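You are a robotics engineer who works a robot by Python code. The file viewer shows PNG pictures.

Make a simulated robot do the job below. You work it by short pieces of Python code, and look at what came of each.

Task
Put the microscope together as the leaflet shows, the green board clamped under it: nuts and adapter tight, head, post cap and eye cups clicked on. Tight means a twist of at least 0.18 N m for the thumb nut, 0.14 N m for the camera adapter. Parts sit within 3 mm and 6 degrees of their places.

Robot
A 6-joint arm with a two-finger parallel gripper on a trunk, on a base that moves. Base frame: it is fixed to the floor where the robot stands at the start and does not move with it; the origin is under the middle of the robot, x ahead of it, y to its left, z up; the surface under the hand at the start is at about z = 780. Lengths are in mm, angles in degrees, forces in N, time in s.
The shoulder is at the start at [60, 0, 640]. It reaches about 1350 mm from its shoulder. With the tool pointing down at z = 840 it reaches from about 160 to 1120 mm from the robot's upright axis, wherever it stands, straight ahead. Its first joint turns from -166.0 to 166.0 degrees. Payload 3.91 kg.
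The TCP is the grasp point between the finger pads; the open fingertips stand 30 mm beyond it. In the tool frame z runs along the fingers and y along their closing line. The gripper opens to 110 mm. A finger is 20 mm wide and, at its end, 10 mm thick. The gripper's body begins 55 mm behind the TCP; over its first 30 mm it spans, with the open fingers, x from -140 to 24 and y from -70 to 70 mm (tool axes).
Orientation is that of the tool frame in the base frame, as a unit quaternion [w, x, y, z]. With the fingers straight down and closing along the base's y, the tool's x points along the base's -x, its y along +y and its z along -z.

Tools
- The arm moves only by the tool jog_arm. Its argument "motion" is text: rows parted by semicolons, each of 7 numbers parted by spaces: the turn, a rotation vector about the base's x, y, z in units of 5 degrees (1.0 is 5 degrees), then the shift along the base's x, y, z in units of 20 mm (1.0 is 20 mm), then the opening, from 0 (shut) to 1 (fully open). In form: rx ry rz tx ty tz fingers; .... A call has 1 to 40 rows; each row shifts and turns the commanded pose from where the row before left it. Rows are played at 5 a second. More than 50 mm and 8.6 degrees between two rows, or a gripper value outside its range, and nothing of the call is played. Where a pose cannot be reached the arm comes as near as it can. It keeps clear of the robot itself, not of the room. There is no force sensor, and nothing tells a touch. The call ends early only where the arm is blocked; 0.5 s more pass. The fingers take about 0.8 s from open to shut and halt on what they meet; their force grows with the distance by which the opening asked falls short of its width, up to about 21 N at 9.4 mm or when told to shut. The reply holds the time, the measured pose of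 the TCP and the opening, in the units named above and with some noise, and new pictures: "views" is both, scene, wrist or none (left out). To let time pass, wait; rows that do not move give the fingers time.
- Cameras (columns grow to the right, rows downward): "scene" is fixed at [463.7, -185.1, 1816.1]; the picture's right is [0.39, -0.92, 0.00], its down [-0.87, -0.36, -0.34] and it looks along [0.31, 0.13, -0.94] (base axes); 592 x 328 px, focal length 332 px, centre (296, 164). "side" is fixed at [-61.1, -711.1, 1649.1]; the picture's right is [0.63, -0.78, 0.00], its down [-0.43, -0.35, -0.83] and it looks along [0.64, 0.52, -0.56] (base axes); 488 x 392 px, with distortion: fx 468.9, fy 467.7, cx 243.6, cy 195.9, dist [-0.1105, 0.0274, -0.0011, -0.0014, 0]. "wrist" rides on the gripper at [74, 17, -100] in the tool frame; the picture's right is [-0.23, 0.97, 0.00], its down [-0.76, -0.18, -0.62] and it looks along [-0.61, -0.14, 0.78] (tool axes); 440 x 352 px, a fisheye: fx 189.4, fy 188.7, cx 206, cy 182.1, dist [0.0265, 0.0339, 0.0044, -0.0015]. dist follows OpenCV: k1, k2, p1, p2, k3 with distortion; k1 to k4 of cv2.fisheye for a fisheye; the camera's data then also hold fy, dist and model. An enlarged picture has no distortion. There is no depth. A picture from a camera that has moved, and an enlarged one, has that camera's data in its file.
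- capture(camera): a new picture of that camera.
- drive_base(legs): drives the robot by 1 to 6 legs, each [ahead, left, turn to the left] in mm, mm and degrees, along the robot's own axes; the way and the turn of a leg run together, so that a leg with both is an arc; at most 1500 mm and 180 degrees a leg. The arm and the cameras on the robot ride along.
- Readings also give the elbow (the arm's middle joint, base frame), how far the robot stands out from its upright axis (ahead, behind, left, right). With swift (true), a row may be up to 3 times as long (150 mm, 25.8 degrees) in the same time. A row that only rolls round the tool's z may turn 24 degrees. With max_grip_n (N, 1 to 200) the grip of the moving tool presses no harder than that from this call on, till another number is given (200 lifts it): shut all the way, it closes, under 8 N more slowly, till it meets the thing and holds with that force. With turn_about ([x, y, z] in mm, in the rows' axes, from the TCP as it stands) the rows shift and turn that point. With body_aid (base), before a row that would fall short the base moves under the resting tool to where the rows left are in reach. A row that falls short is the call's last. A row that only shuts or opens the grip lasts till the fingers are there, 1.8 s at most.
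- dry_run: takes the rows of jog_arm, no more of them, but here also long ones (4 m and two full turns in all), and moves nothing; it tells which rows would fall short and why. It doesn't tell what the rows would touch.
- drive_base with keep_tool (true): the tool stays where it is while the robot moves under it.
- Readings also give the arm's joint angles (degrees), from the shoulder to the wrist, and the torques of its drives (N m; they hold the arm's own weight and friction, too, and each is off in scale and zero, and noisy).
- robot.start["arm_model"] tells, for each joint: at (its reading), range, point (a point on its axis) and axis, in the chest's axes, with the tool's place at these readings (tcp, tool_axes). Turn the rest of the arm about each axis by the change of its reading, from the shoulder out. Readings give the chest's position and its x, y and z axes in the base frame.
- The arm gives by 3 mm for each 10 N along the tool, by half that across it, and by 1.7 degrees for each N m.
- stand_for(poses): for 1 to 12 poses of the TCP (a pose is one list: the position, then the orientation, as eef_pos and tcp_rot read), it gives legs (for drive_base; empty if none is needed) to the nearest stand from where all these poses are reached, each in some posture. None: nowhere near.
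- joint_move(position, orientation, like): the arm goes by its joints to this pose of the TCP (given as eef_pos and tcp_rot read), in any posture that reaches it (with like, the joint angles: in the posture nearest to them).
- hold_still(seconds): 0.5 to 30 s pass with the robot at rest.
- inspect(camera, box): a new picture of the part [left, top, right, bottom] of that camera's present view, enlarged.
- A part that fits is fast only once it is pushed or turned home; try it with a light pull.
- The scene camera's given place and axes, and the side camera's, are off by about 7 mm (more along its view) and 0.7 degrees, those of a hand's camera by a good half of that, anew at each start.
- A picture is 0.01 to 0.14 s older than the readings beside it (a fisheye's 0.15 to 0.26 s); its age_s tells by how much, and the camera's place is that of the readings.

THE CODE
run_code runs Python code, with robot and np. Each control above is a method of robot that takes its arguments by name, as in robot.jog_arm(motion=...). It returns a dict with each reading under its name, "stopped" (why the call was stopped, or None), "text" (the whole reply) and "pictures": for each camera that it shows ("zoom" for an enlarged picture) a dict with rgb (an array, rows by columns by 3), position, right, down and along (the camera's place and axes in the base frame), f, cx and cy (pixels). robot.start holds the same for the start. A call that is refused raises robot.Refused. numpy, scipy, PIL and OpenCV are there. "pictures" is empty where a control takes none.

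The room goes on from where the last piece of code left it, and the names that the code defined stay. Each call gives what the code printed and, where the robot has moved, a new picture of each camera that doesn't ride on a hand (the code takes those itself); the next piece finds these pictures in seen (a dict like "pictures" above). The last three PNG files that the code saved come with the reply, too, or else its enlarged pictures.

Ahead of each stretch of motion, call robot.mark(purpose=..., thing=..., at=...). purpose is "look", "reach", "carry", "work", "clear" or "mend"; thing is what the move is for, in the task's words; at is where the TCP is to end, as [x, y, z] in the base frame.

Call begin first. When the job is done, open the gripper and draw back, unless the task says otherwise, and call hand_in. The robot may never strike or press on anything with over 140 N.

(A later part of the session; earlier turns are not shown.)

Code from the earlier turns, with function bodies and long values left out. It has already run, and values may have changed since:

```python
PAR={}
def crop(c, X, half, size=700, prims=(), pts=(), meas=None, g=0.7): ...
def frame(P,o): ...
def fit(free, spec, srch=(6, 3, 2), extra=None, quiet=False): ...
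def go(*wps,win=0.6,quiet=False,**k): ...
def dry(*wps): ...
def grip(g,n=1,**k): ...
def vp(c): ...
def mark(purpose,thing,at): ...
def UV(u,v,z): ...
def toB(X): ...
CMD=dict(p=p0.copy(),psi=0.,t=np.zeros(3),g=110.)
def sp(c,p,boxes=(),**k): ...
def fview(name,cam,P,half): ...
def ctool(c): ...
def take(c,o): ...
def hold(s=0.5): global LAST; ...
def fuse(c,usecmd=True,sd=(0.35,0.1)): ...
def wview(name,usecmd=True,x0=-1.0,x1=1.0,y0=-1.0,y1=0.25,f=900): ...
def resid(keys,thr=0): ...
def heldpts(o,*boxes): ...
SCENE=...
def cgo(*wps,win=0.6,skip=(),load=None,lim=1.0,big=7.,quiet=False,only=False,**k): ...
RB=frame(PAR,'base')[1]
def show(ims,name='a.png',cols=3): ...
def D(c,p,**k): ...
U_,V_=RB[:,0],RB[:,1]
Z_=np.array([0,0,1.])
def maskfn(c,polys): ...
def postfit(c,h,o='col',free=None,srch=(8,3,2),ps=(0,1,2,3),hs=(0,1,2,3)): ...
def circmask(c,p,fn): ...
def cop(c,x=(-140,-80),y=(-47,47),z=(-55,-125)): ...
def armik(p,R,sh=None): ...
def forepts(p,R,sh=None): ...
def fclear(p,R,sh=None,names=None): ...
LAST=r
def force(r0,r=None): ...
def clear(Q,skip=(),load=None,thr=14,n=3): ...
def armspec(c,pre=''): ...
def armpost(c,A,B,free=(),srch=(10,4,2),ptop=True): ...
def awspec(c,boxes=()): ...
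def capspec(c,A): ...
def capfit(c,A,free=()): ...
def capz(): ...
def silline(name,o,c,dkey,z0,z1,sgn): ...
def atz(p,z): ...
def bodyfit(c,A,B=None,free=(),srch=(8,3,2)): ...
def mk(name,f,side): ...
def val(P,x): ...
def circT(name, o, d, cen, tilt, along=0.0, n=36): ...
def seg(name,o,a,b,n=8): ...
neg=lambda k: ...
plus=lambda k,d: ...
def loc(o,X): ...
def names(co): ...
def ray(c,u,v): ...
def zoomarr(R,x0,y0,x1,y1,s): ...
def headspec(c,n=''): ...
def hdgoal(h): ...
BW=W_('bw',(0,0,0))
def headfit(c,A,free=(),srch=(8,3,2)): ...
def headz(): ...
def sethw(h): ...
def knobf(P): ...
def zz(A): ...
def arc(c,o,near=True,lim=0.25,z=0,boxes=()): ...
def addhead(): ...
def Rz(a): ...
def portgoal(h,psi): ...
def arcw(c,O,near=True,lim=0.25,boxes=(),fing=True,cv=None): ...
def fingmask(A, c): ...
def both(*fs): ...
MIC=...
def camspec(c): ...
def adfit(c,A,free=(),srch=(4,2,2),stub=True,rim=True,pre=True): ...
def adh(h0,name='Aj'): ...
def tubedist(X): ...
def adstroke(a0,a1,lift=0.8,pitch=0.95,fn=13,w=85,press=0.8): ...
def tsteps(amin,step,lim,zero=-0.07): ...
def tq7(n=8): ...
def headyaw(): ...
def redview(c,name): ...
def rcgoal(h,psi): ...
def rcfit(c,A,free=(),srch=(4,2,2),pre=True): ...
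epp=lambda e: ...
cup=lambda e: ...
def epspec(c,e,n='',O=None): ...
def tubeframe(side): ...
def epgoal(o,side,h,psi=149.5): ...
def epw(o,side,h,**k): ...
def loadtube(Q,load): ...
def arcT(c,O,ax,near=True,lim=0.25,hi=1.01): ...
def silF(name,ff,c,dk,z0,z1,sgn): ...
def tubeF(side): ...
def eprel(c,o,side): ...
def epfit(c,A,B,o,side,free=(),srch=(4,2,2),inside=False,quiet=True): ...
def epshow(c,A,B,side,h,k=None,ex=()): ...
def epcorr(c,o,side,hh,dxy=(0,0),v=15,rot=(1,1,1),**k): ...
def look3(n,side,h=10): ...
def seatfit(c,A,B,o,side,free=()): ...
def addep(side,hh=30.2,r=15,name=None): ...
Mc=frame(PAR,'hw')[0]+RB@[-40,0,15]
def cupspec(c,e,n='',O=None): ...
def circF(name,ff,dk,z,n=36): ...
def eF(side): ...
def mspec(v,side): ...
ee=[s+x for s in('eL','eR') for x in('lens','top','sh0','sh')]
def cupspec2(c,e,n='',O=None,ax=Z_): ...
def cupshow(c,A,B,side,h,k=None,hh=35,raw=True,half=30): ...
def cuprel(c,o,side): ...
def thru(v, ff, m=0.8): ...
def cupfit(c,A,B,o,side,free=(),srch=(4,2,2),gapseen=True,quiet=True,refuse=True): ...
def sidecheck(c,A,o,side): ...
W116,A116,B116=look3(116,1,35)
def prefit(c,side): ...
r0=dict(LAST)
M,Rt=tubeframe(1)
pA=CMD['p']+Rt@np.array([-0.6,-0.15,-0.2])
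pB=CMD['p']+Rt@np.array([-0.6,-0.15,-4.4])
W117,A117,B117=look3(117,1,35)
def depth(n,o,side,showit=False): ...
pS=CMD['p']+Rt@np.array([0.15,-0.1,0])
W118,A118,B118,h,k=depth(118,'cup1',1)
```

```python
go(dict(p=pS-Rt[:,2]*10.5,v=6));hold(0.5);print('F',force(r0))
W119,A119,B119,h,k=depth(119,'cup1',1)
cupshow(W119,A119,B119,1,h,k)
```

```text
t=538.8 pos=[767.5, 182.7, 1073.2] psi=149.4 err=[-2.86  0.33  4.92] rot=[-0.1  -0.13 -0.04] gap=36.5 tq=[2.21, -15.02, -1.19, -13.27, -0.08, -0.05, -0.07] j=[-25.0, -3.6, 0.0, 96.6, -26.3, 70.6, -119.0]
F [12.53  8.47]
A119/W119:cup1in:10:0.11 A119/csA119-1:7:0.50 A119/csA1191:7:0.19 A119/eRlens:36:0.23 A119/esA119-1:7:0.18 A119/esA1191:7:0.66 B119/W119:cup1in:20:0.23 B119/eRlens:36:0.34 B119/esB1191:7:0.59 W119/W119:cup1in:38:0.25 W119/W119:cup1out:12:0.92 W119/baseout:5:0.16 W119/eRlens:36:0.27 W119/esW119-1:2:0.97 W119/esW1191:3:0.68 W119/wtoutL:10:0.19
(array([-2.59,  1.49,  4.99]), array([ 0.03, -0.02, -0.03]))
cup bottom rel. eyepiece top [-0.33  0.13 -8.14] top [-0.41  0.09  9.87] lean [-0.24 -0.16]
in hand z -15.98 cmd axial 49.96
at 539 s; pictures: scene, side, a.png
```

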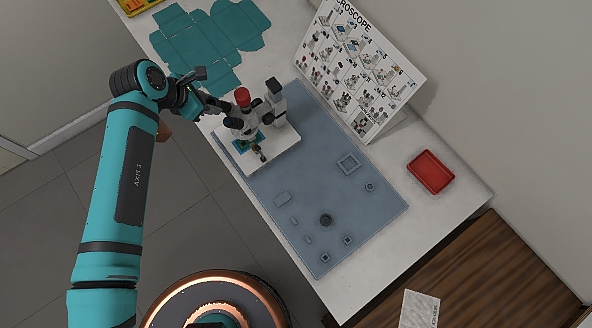

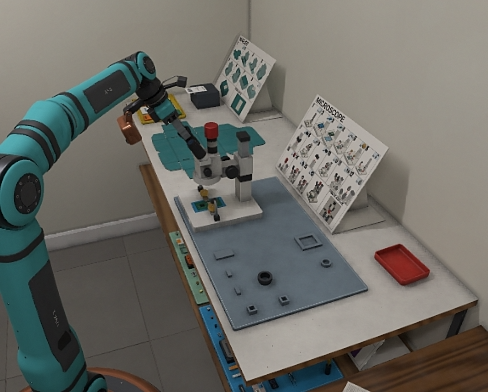

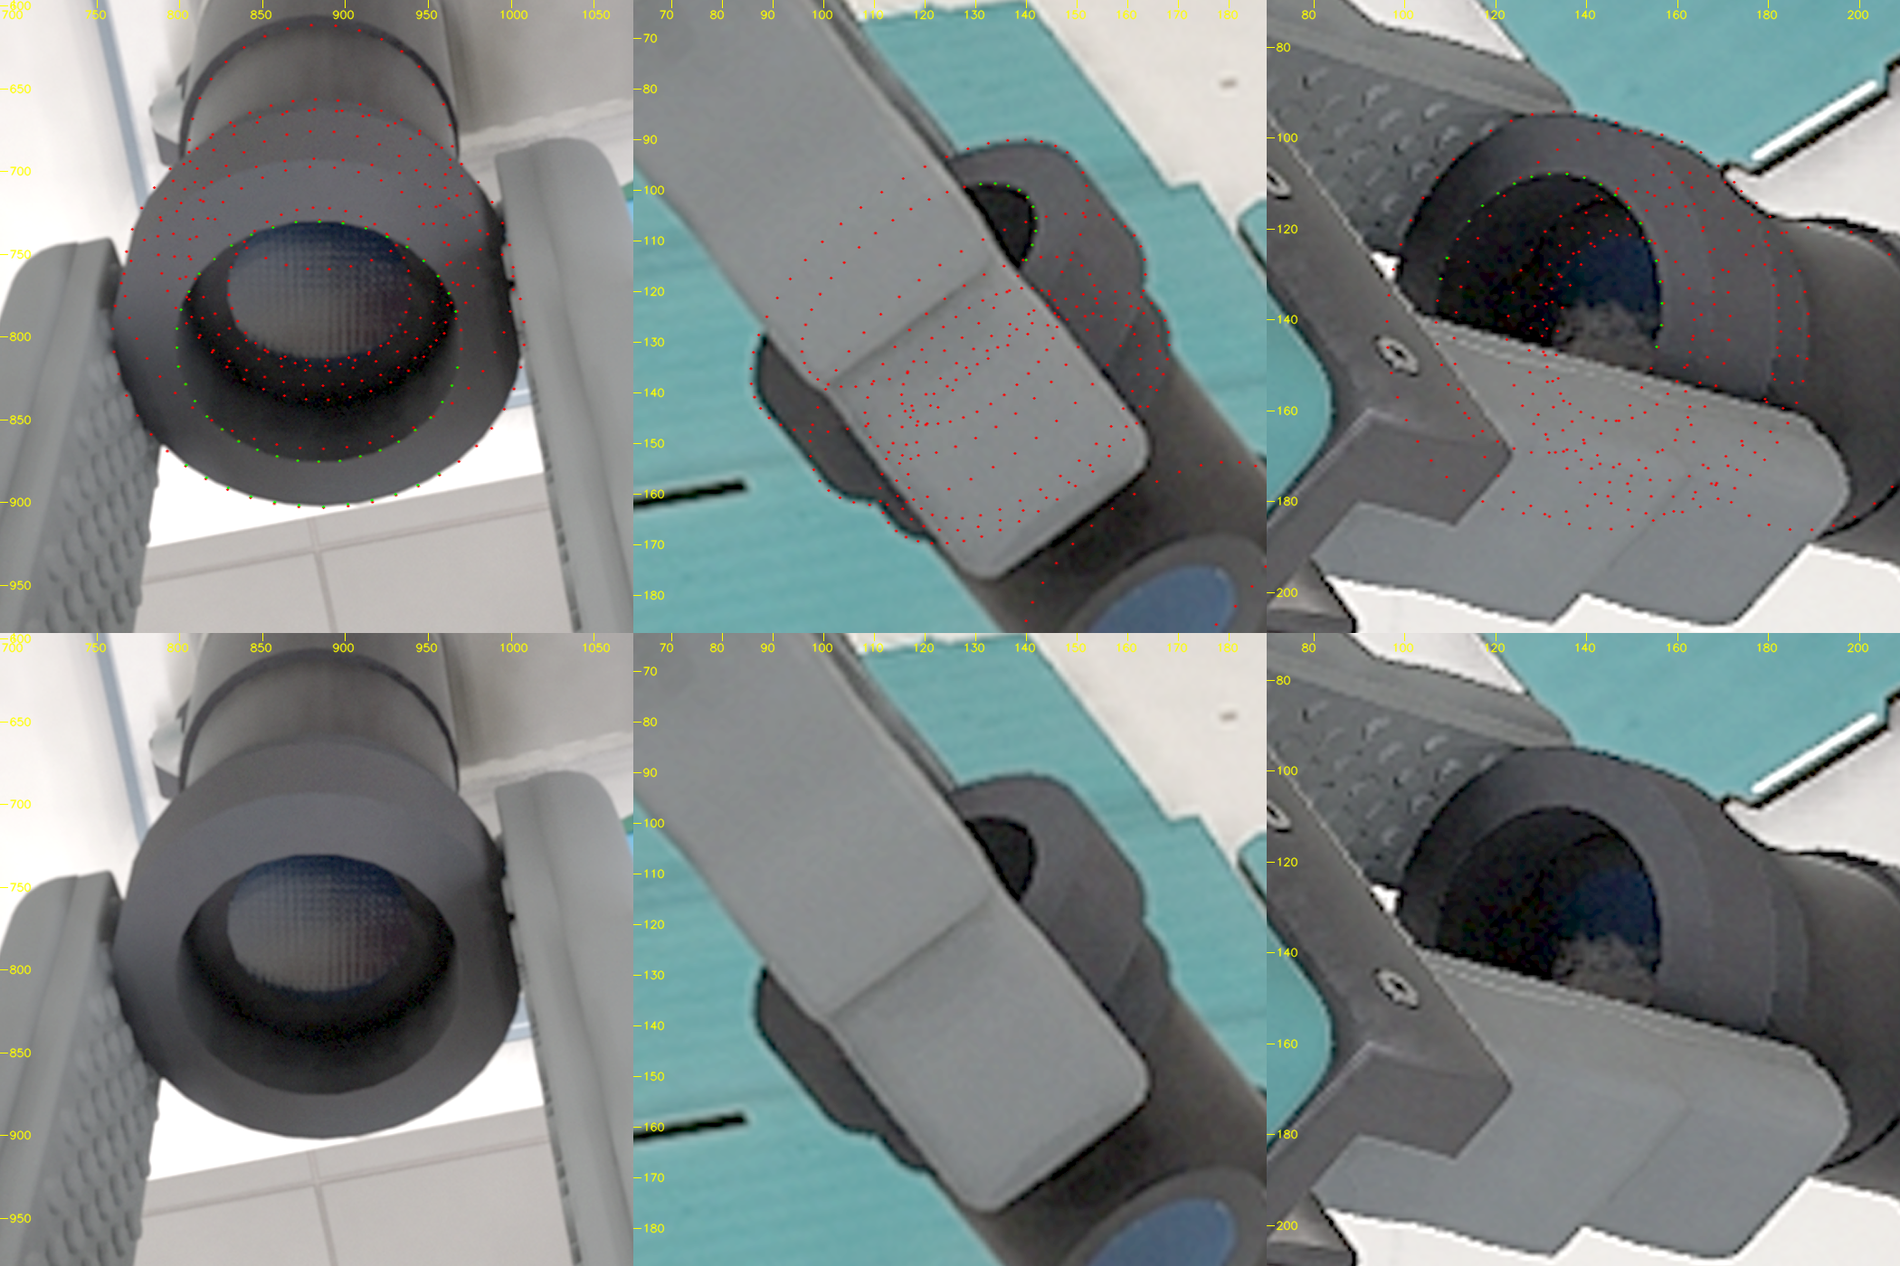

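```python
go(dict(p=pS-Rt[:,2]*12.8,v=6));hold(0.5);print('F',force(r0))
W120,A120,B120,h,k=depth(120,'cup1',1)
go(dict(p=pS-Rt[:,2]*1.9,v=10));hold(0.5);print('F',force(r0))
W121,A121,B121,h,k=depth(121,'cup1',1)
show([crop(v,M+Rt[:,2]*22,36,g=0.55) for v in(W120,A120,B120,W121,A121,B121)],'a.png',3)
```

```text
t=540.4 pos=[767.4, 183.3, 1071.4] psi=149.4 err=[-3.97  1.51  5.1 ] rot=[ 0.23 -0.11 -0.31] gap=36.8 tq=[3.06, -12.53, -1.41, -11.67, -0.37, -0.19, -0.15] j=[-24.9, -3.5, 0.0, 96.6, -26.2, 70.4, -118.8]
F [15.87 11.22]
A120/W120:cup1in:10:0.12 A120/csA120-1:7:0.50 A120/csA1201:7:0.20 A120/eRlens:36:0.44 A120/esA120-1:7:0.25 A120/esA1201:7:0.51 B120/W120:cup1in:21:0.17 B120/eRlens:36:0.58 B120/esB1201:7:0.27 W120/W120:cup1in:38:0.21 W120/W120:cup1out:12:0.85 W120/baseout:4:0.03 W120/eRlens:36:0.29 W120/esW120-1:2:0.74 W120/esW1201:3:1.09 W120/wtoutL:10:0.33
(array([-3.13,  1.86,  6.27]), array([ 0.21, -0.09, -0.17]))
cup bottom rel. eyepiece top [-0.26  0.23 -8.06] top [-0.33  0.15  9.95] lean [-0.21 -0.25]
in hand z -15.05 cmd axial 47.66
t=542.9 pos=[766.8, 184.4, 1076.3] psi=149.4 err=[ 0.21 -0.16  0.6 ] rot=[ 0.02  0.21 -0.14] gap=36.5 tq=[-1.26, -23.85, -1.3, -18.19, -0.42, -0.09, -0.04] j=[-25.2, -3.7, 0.0, 96.3, -26.2, 71.1, -119.0]
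F [-0.8   0.57]
A121/W121:cup1in:10:0.24 A121/csA121-1:7:0.85 A121/csA1211:7:0.54 A121/eRlens:36:0.49 A121/esA121-1:7:0.50 A121/esA1211:6:0.28 B121/W121:cup1in:21:0.11 B121/eRlens:36:0.25 B121/esB1211:7:0.21 W121/W121:cup1in:38:0.24 W121/W121:cup1out:12:0.76 W121/baseout:5:0.09 W121/eRlens:36:0.27 W121/esW121-1:4:0.32 W121/esW1211:5:0.99 W121/wtoutL:9:0.33
(array([-0.21,  0.36,  0.52]), array([-0.03,  0.04, -0.06]))
cup bottom rel. eyepiece top [-0.34  0.31 -3.75] top [-0.41  0.29 14.26] lean [-0.22 -0.08]
in hand z -15.01 cmd axial 58.56
at 543 s; pictures: scene, side, a.png
```

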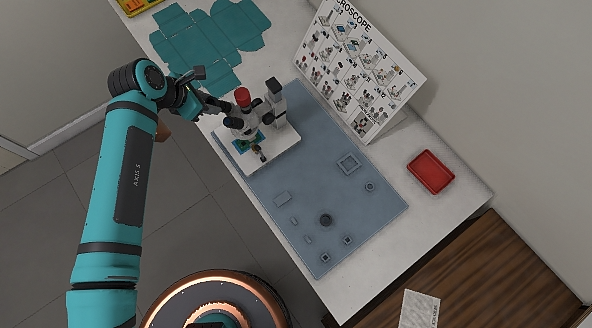

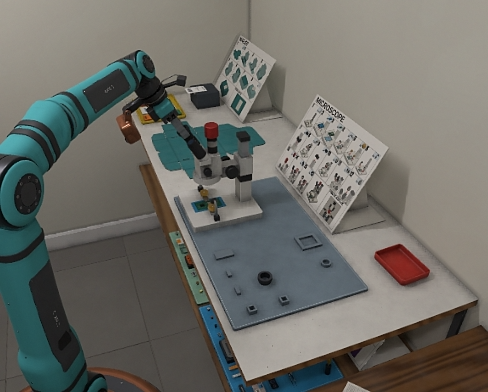

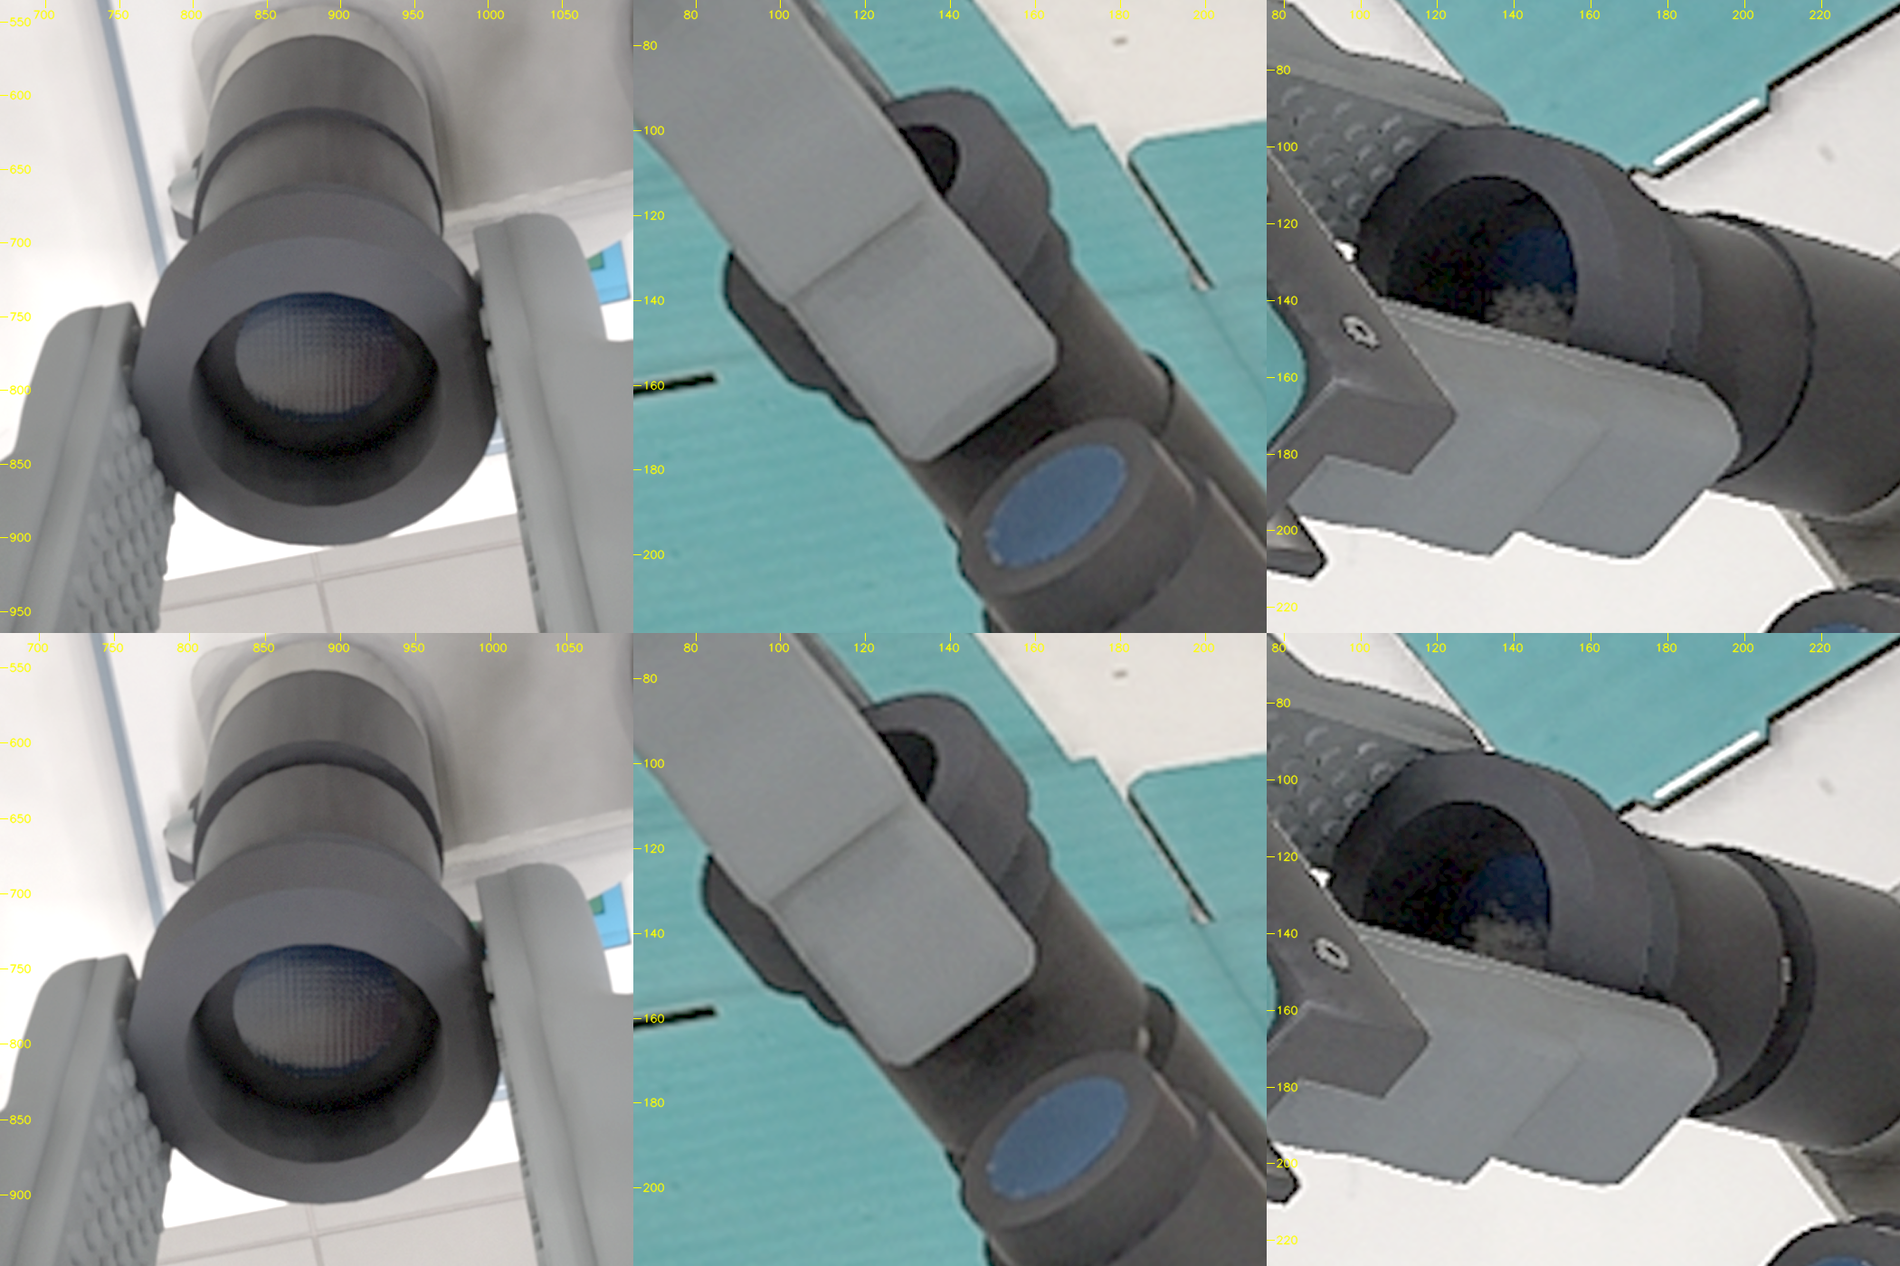

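```python
go(dict(p=pS-Rt[:,2]*7.4,v=10));hold(0.5);print('F',force(r0))
W122,A122,B122,h,k=depth(122,'cup1',1)
show([crop(v,M+Rt[:,2]*22,36,g=0.55) for v in(W122,A122,B122)],'a.png',3)
```

```text
t=544.7 pos=[768.1, 184.6, 1071.5] psi=149.4 err=[-0.9   1.44  0.55] rot=[-0.04 -0.03 -0.16] gap=36.5 tq=[0.06, -22.85, -1.08, -17.48, -0.31, 0.03, -0.08] j=[-25.0, -3.6, 0.0, 96.6, -26.2, 70.5, -119.0]
F [0.18 1.76]
A122/W122:cup1in:10:0.28 A122/csA122-1:7:0.85 A122/csA1221:7:0.55 A122/eRlens:36:0.41 A122/esA122-1:7:0.52 A122/esA1221:7:0.14 B122/W122:cup1in:20:0.08 B122/eRlens:36:0.21 B122/esB1221:7:0.28 W122/W122:cup1in:38:0.22 W122/W122:cup1out:12:0.71 W122/baseout:4:0.08 W122/eRlens:36:0.24 W122/esW122-1:3:0.43 W122/esW1221:3:1.56 W122/wtoutL:10:0.32
(array([-0.64,  0.55,  1.58]), array([ 0.1 ,  0.04, -0.03]))
cup bottom rel. eyepiece top [-0.25  0.32 -8.12] top [-0.3   0.26  9.89] lean [-0.16 -0.18]
in hand z -15.03 cmd axial 53.06
at 545 s; pictures: scene, side, a.png
```

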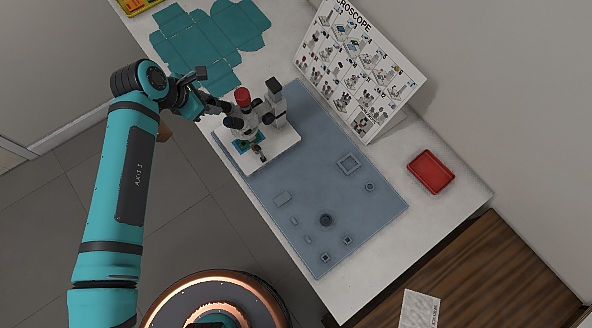

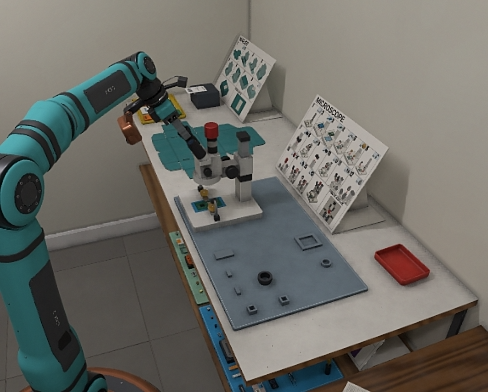

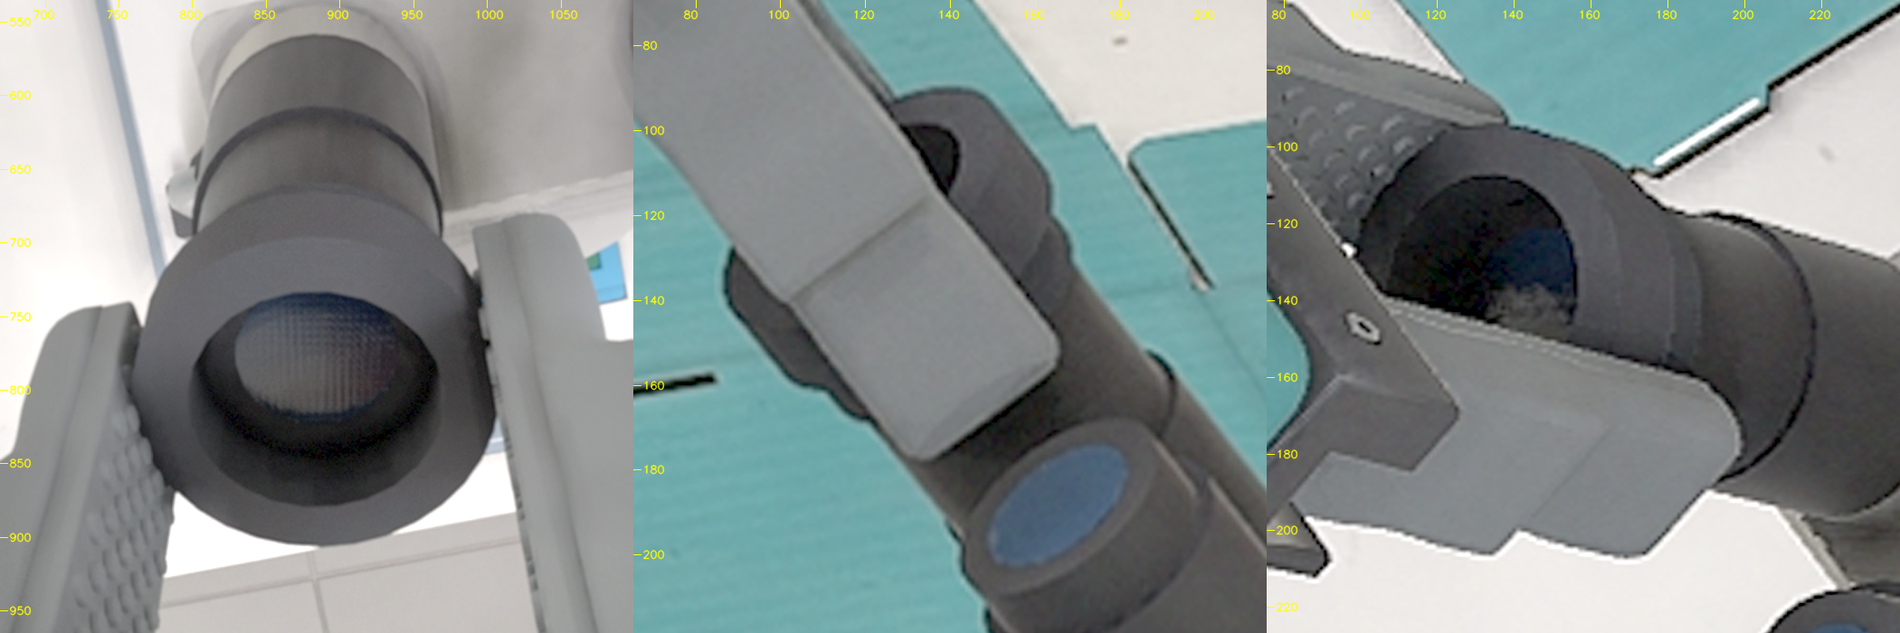

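```python
p0=CMD['p'].copy();t0=CMD['t'].copy();ax=Rt[:,2]
mark('clear','eye cup',p0+ax*50)
grip(47,2)
M,Rt=tubeframe(1);SCENE['cupL']=([-19,-19,22],[19,19,40],toB(M),RB.T@Rt)
C2=frame(PAR,'cup2')[0]
hov=C2+[-0.7,1.6,30.9+10]
path=[dict(p=p0+ax*52,v=100),dict(p=UV(-80,-130,315),psi=146,t=t0*0.7,g=49,v=220),dict(p=hov+[0,0,70],psi=140,t=np.zeros(3),g=52,v=220),dict(p=hov,v=110)]
Q=cgo(*path,only=True);dry(*path)
mark('reach','eye cup',C2+[0,0,16])
cgo(*path)
hold(0.5)
W123=wview('W123');fuse(W123,usecmd=False)
k=fit(['cup2.x','cup2.y'],cupspec(W123,'cup2'),srch=(8,3,2));resid(k)
C2n=frame(PAR,'cup2')[0];Tc,Rc=ctool(W123);print(C2n,Tc,Rc.T@(C2n-Tc))
A123=fview('A123','side',BW+50*Z_-30*U_,(100,100));B123=fview('B123','scene',BW+50*Z_-30*U_,(100,100))
show([crop(W123,C2+[0,0,-8],40,prims=cup('cup2')),crop(A123,Mc,75,prims=ee+['whblock','whplate']),crop(B123,Mc,75,prims=ee+['whblock','whplate'])],'a.png',3)
```

```text
t=546.0 pos=[769.4, 182.6, 1071.6] psi=149.4 err=[ 0.4  -0.56  0.65] rot=[-0.04 -0.03 -0.16] gap=47.2 tq=[-0.77, -22.62, -1.29, -18.49, -0.27, -0.08, -0.02] j=[-24.9, -3.5, 0.0, 96.6, -26.2, 70.5, -119.1]
clearance (20 rows): fingers-cupL 4.3@0.7, fingers-epL 8.5@0.3, fingers-cup2 12.5@20.0, fingers-epR 13.4@0.7, fingers-hdL 13.6@0.3
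forearm (204.7, 'hdR')
every row is in reach
clearance (20 rows): fingers-cupL 4.3@0.7, fingers-epL 8.5@0.3, fingers-cup2 12.5@20.0, fingers-epR 13.4@0.7, fingers-hdL 13.6@0.3
forearm (204.7, 'hdR')
t=551.4 pos=[660.0, -202.2, 845.8] psi=140.0 err=[-1.05  0.53  0.24] rot=[ 0.23  0.28 -0.24] gap=50.5 tq=[-0.93, -22.43, -1.4, -16.69, 0.25, 0.31, -0.06] j=[22.4, -3.4, 0.0, 117.6, 0.1, 66.0, -162.4]
cup2.x=660.69(0.03)  cup2.y=-204.12(0.03)
   res W123/cup2in:7:0.30 W123/cup2out:11:0.13 W123/cup2out:11:0.13 W123/cup2in:7:0.30
W123/cup2in:7:0.30 W123/cup2in:7:0.30 W123/cup2out:11:0.13 W123/cup2out:11:0.13
[ 660.69 -204.12  804.66] [ 660.22 -202.4   846.29] [ 1.71  1.01 41.63]
at 552 s; pictures: scene, side, a.png
```

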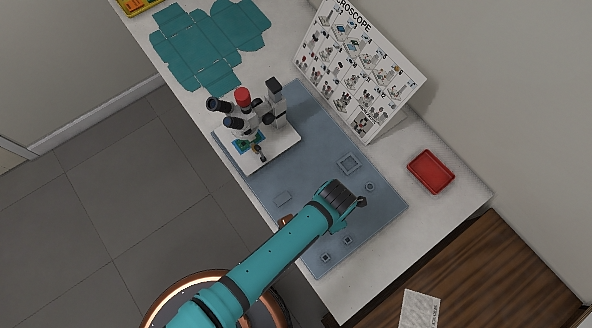

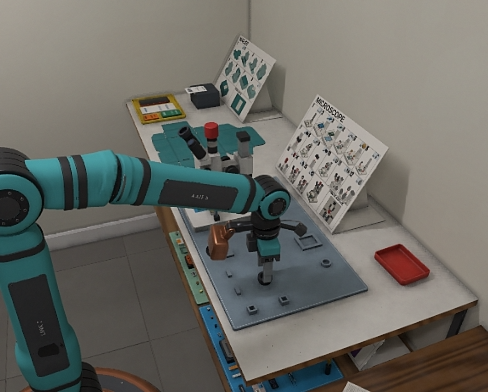

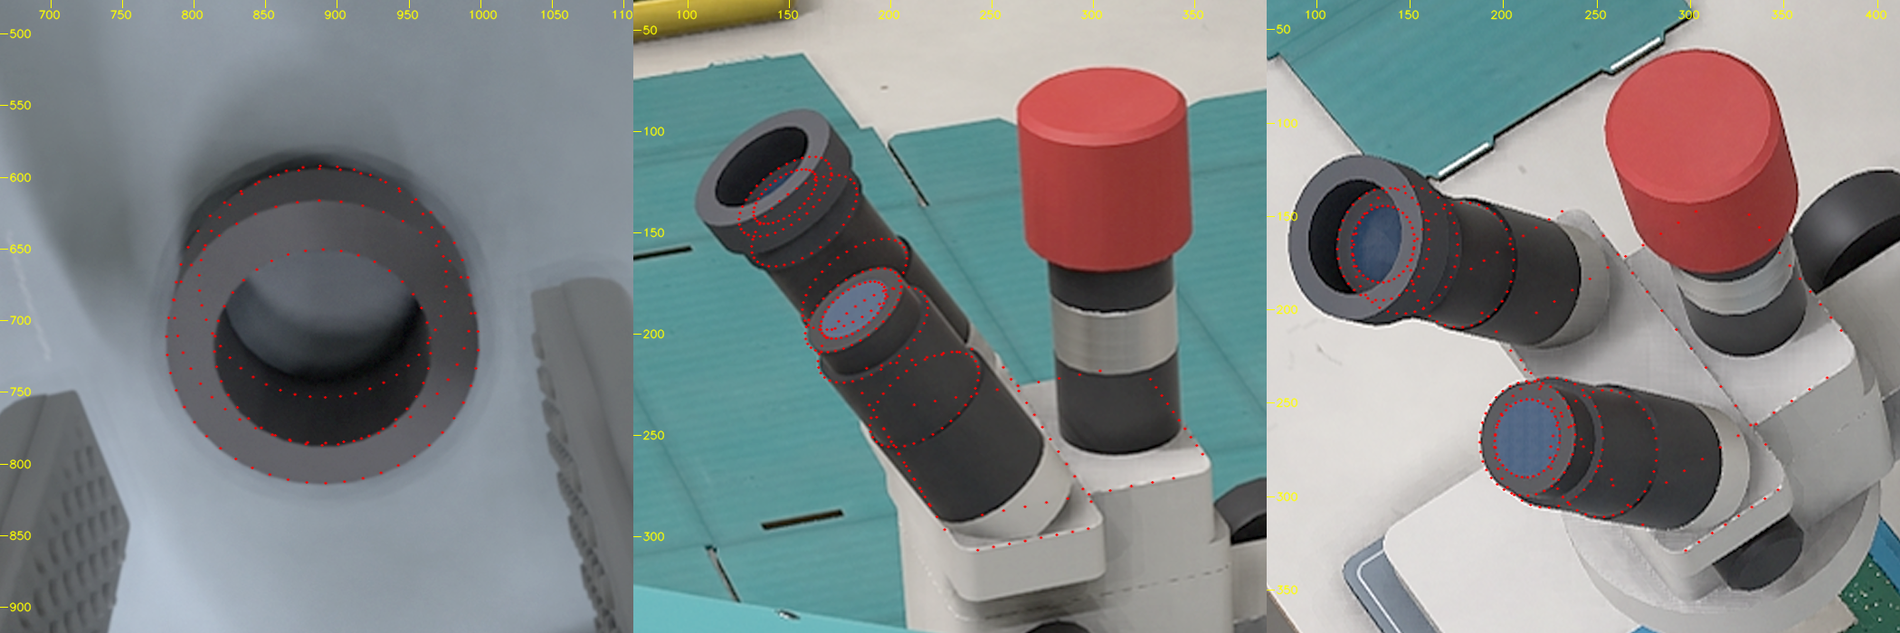

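```python
tgt=CMD['p']+(C2n+[0,0,16.2]-Tc)+[0.2,0.2,0]
cgo(dict(p=atz(tgt,tgt[2]+14),g=48,v=50),dict(p=tgt,v=50),skip=('cup2',))
grip(0,2)
hold(0.5)
W124=wview('W124');fuse(W124,usecmd=False)
k=fit(['cup2.x','cup2.y','cup2.z'],cupspec2(W124,'cup2')+[D(W124,'cup2out',keep=arcw(W124,C2n,True,0.6,fing=False),thr=2),D(W124,'cup2in',keep=arcw(W124,C2n,True,0.3,fing=False),thr=2)],srch=(8,3,2));resid(k)
Tc,Rc=ctool(W124);print(Rc.T@(frame(PAR,'cup2')[0]-Tc),Tc)
take(W124,'cup2');print({k:round(float(v),2) for k,v in PAR.items() if k.startswith('cup2H')})
SCENE.pop('cup2',None)
# mounted left cup as a landmark, right eyepiece refitted
PAR['cL.z']=9.9
def cF(side):
    ef=eF(side);s='cL' if side>0 else 'cR'
    def f(P):
        O,R=ef(P);return O+R[:,2]*P[s+'.z'],R
    return f
circF('cLin',cF(1),'cup.i',0.);circF('cLout',cF(1),'cup.o',0.)
S=[x for v in(A123,B123) for x in mspec(v,-1)]+[D(v,'cLin',thr=3) for v in(A123,B123)]+[D(B123,'eLlens',keep=thru(B123,cF(1),1.5),thr=3)]
k2=fit([s+'.'+kk for s in('eL','eR') for kk in('dx','dy','dz')]+['cL.z'],S,srch=(3,2,1.5))
show([crop(W124,C2+[0,0,-8],30,prims=cup('cup2'),meas=k),crop(A123,Mc+RB@[-25,0,20],55,prims=ee+['cLin','cLout'],meas=k2),crop(B123,Mc+RB@[-25,0,20],60,prims=ee+['cLin','cLout'],meas=k2)],'a.png',3)
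M,Rt=tubeframe(-1)
w1=epw('cup2',-1,52+32,v=200);w2=epw('cup2',-1,52,v=50)
for w in(w1,w2): w['p']=w['p']+Rt@np.array([-0.4,-0.5,-1.3])
p0=CMD['p'].copy()
load=heldpts('cup2',((-19,-19,-10),(19,19,0)),((-16.4,-16.4,-18),(16.4,16.4,-10)))
path=[dict(p=p0+[0,0,70],v=140),dict(p=UV(-75,-160,290),psi=146,t=w1['t']*0.75,v=220),w1,w2]
Q=cgo(*path,load=load,only=True);dry(*path)
```

```text
clearance (6 rows): fingers-mat 4.6@6.0
forearm (205.2, 'cup2')
t=553.4 pos=[660.5, -203.9, 820.6] psi=140.0 err=[-1.22  0.36  0.48] rot=[ 0.23  0.28 -0.24] gap=47.8 tq=[-0.48, -22.4, -1.76, -16.7, 0.27, 0.25, -0.14] j=[22.5, -2.4, 0.0, 119.3, 0.1, 63.4, -162.5]
t=554.1 pos=[660.8, -203.6, 820.5] psi=140.0 err=[-0.92  0.66  0.38] rot=[ 0.12  0.32 -0.24] gap=36.5 tq=[-0.54, -21.87, -1.26, -16.26, 0.09, 0.27, 0.03] j=[22.5, -2.5, 0.0, 119.4, 0.1, 63.3, -162.5]
cup2.x=661.09(0.11)  cup2.y=-203.49(0.16)  cup2.z=804.34(0.39)
   res W124/cup2in:16:0.14 W124/cup2out:6:0.24 W124/cup2mid:14:0.31 W124/cup2out:6:0.24 W124/cup2in:16:0.14
W124/cup2in:16:0.14 W124/cup2in:16:0.14 W124/cup2mid:14:0.31 W124/cup2out:6:0.24 W124/cup2out:6:0.24
[ 0.67 -0.13 16.33] [ 660.59 -203.19  820.68]
{'cup2H.x': -0.67, 'cup2H.y': -0.13, 'cup2H.z': -16.33, 'cup2H.a': -139.82, 'cup2H.p': -0.36, 'cup2H.r': -0.13}
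eL.dx=-0.25(0.08)  eL.dy=0.05(0.13)  eL.dz=-0.29(0.23)  eR.dx=-0.32(0.05)  eR.dy=0.05(0.09)  eR.dz=-0.07(0.09)  cL.z=9.94(0.17)
   res A123/eRlens:36:0.22 A123/eRtop:13:0.32 A123/eRtop:13:0.32 A123/eRsh0:6:0.20 A123/eRsA1231:6:0.97 A123/eRsA123-1:7:0.68 A123/teRA1231:7:0.40 A123/teRA123-1:7:0.81 B123/eRlens:36:0.23 B123/eRtop:13:0.07 B123/eRtop:13:0.07 B123/eRsh0:12:0.15 B123/eRsB1231:6:0.09 B123/eRsB123-1:7:0.19 B123/teRB1231:7:0.03 B123/teRB123-1:7:0.39 A123/cLin:36:0.16 B123/cLin:36:0.13 B123/eLlens:18:0.11
clearance (19 rows): load-mat 1.8@0.3, load-epR 4.6@19.0, fingers-mat 6.3@0.3, fingers-epR 8.9@19.0
forearm (222.6, 'mat')
every row is in reach
at 555 s; pictures: scene, side, a.png
```

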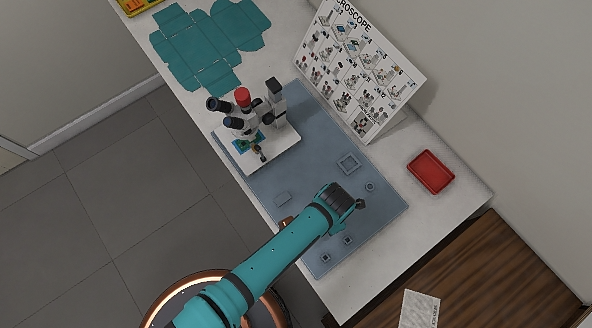

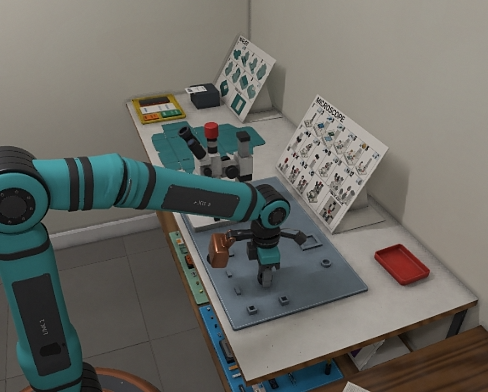

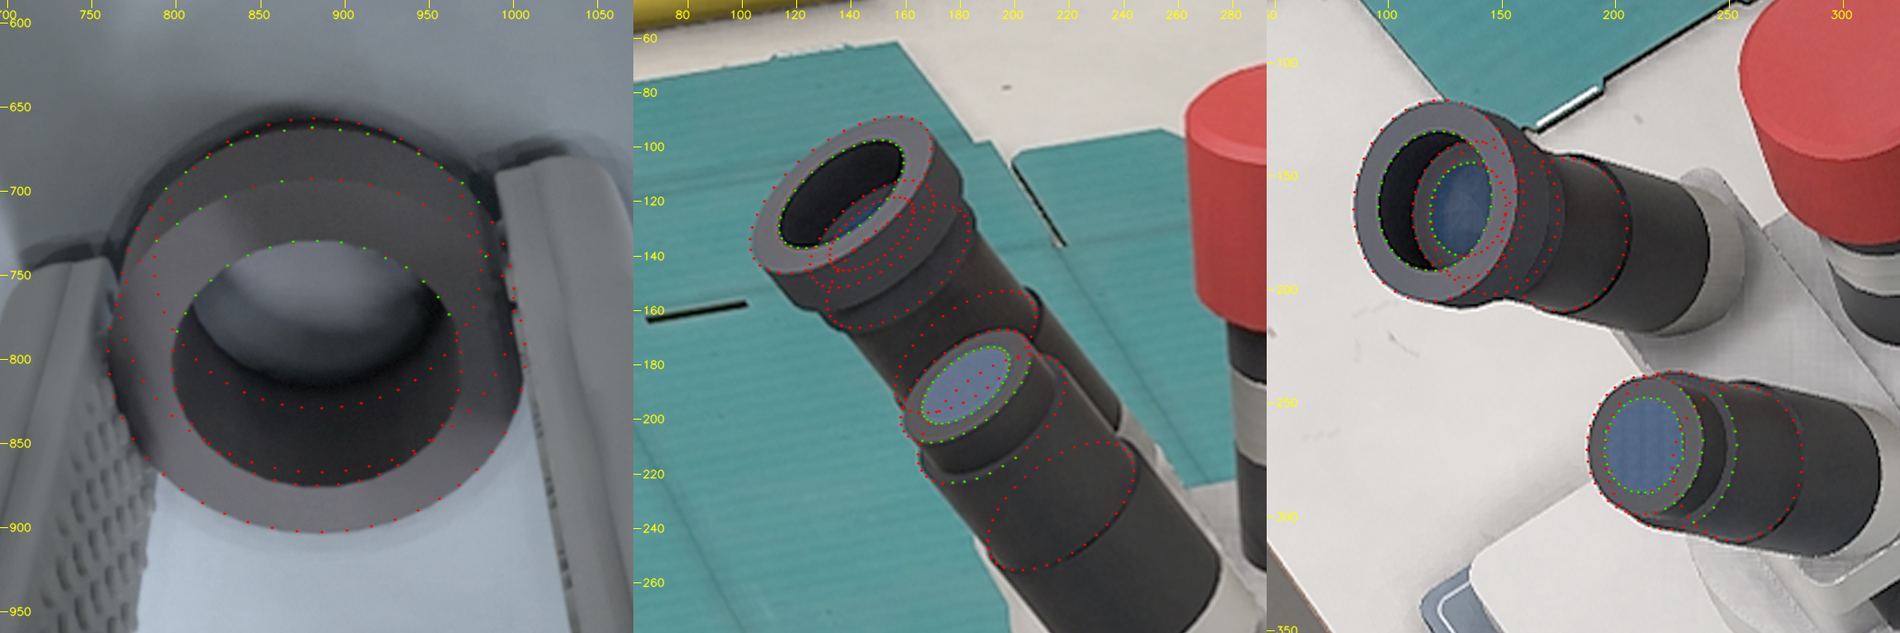

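```python
mark('carry','eye cup',epw('cup2',-1,39.8)['p'])
cgo(*path,load=load)
hold(0.6)
def prefit(c,side):
    fuse(c,usecmd=False,sd=(1.5,0.12))
    S=[sp(c,'baseout',MIC,sides=[1,2,3],pol=-1,thr=4)]+([D(c,'eRlens',thr=3)] if side>0 else [D(c,'cLin',thr=3),D(c,'cLout',keep=arcT(c,cF(1)(PAR)[0],cF(1)(PAR)[1][:,2],False,0.3),thr=5)])
    k=fit(vp(c),S,srch=(12,5,3),quiet=True);return k
W125,A125,B125=look3(125,-1,35)
k=prefit(W125,-1);resid(k)
k,h,S=cupfit(W125,A125,B125,'cup2',-1,free=['cup2H.x','cup2H.y','cup2H.z','cup2H.p'],srch=(5,3,2,1.5),refuse=False,quiet=False)
sidecheck(W125,A125,'cup2',-1)
cupshow(W125,A125,B125,-1,h+['cLin','cLout'],k)
```

```text
clearance (19 rows): load-mat 1.8@0.3, load-epR 4.6@19.0, fingers-mat 6.3@0.3, fingers-epR 8.9@19.0
forearm (222.6, 'mat')
t=559.5 pos=[732.0, 134.3, 1083.3] psi=149.4 err=[ 0.7   0.97 -0.4 ] rot=[ 0.1   0.48 -0.16] gap=36.5 tq=[-0.54, -17.85, -1.33, -17.85, -0.16, -0.2, -0.06] j=[-21.5, -8.6, 0.0, 100.3, -24.7, 70.5, -123.2]
W125/baseout:18:0.03 W125/cLin:34:0.15 W125/cLout:14:0.10
W125_0=0.63(0.15)  W125_1=-0.59(0.11)  W125_2=1.14(0.17)  W125_3=0.21(0.04)  W125_4=0.10(0.05)  W125_5=0.03(0.06)  cup2H.x=-0.42(0.09)  cup2H.y=-0.15(0.04)  cup2H.z=-16.58(0.14)  cup2H.p=0.44(0.15)
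   res W125/W125:cup2in:33:0.31 W125/W125:cup2out:13:0.39 W125/W125:cup2lowin:10:0.39 W125/eRtop:12:0.45 B125/W125:cup2lowin:6:0.28 B125/eRtop:6:0.93 B125/W125:cup2in:22:0.21 A125/W125:cup2in:9:0.35 W125/eRsh0:11:0.42 W125/wtoutR:10:0.10 A125/csA1251:7:0.28 W125/esW1251:5:0.38 A125/esA1251:5:1.13 B125/esB1251:7:0.21 A125/csA125-1:7:0.62 W125/esW125-1:1:0.51 A125/esA125-1:7:0.86 B125/esB125-1:1:1.40 W125/baseout:18:0.04
A125/W125:cup2in:9:0.35 A125/csA125-1:7:0.62 A125/csA1251:7:0.28 A125/esA125-1:7:0.86 A125/esA1251:5:1.13 B125/W125:cup2in:22:0.21 B125/W125:cup2lowin:6:0.28 B125/eRtop:6:0.93 B125/esB125-1:1:1.40 B125/esB1251:7:0.21 W125/W125:cup2in:33:0.31 W125/W125:cup2lowin:10:0.39 W125/W125:cup2out:13:0.39 W125/baseout:18:0.04 W125/eRsh0:11:0.42 W125/eRtop:12:0.45 W125/esW125-1:1:0.51 W125/esW1251:5:0.38 W125/wtoutR:10:0.10
(array([0.38, 0.62, 1.39]), array([ 0.27,  0.56, -0.06]))
cup bottom rel. eyepiece top [-0.11  0.59  4.32] top [ 0.23  0.75 22.33] lean [1.06 0.5 ]
cup2H.x=-0.62(0.09)  eR.dx=0.14(0.10)  cup.o=37.73(0.17)  ep.d=29.88(0.20)
   res A125/csA1251:7:0.08 A125/esA1251:5:0.06 A125/csA125-1:7:0.09 A125/esA125-1:7:0.09
cup bottom rel. eyepiece top [-0.36  0.59  4.32] top [-0.03  0.75 22.33] lean [1.06 0.5 ]
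at 560 s; pictures: scene, side, a.png
```

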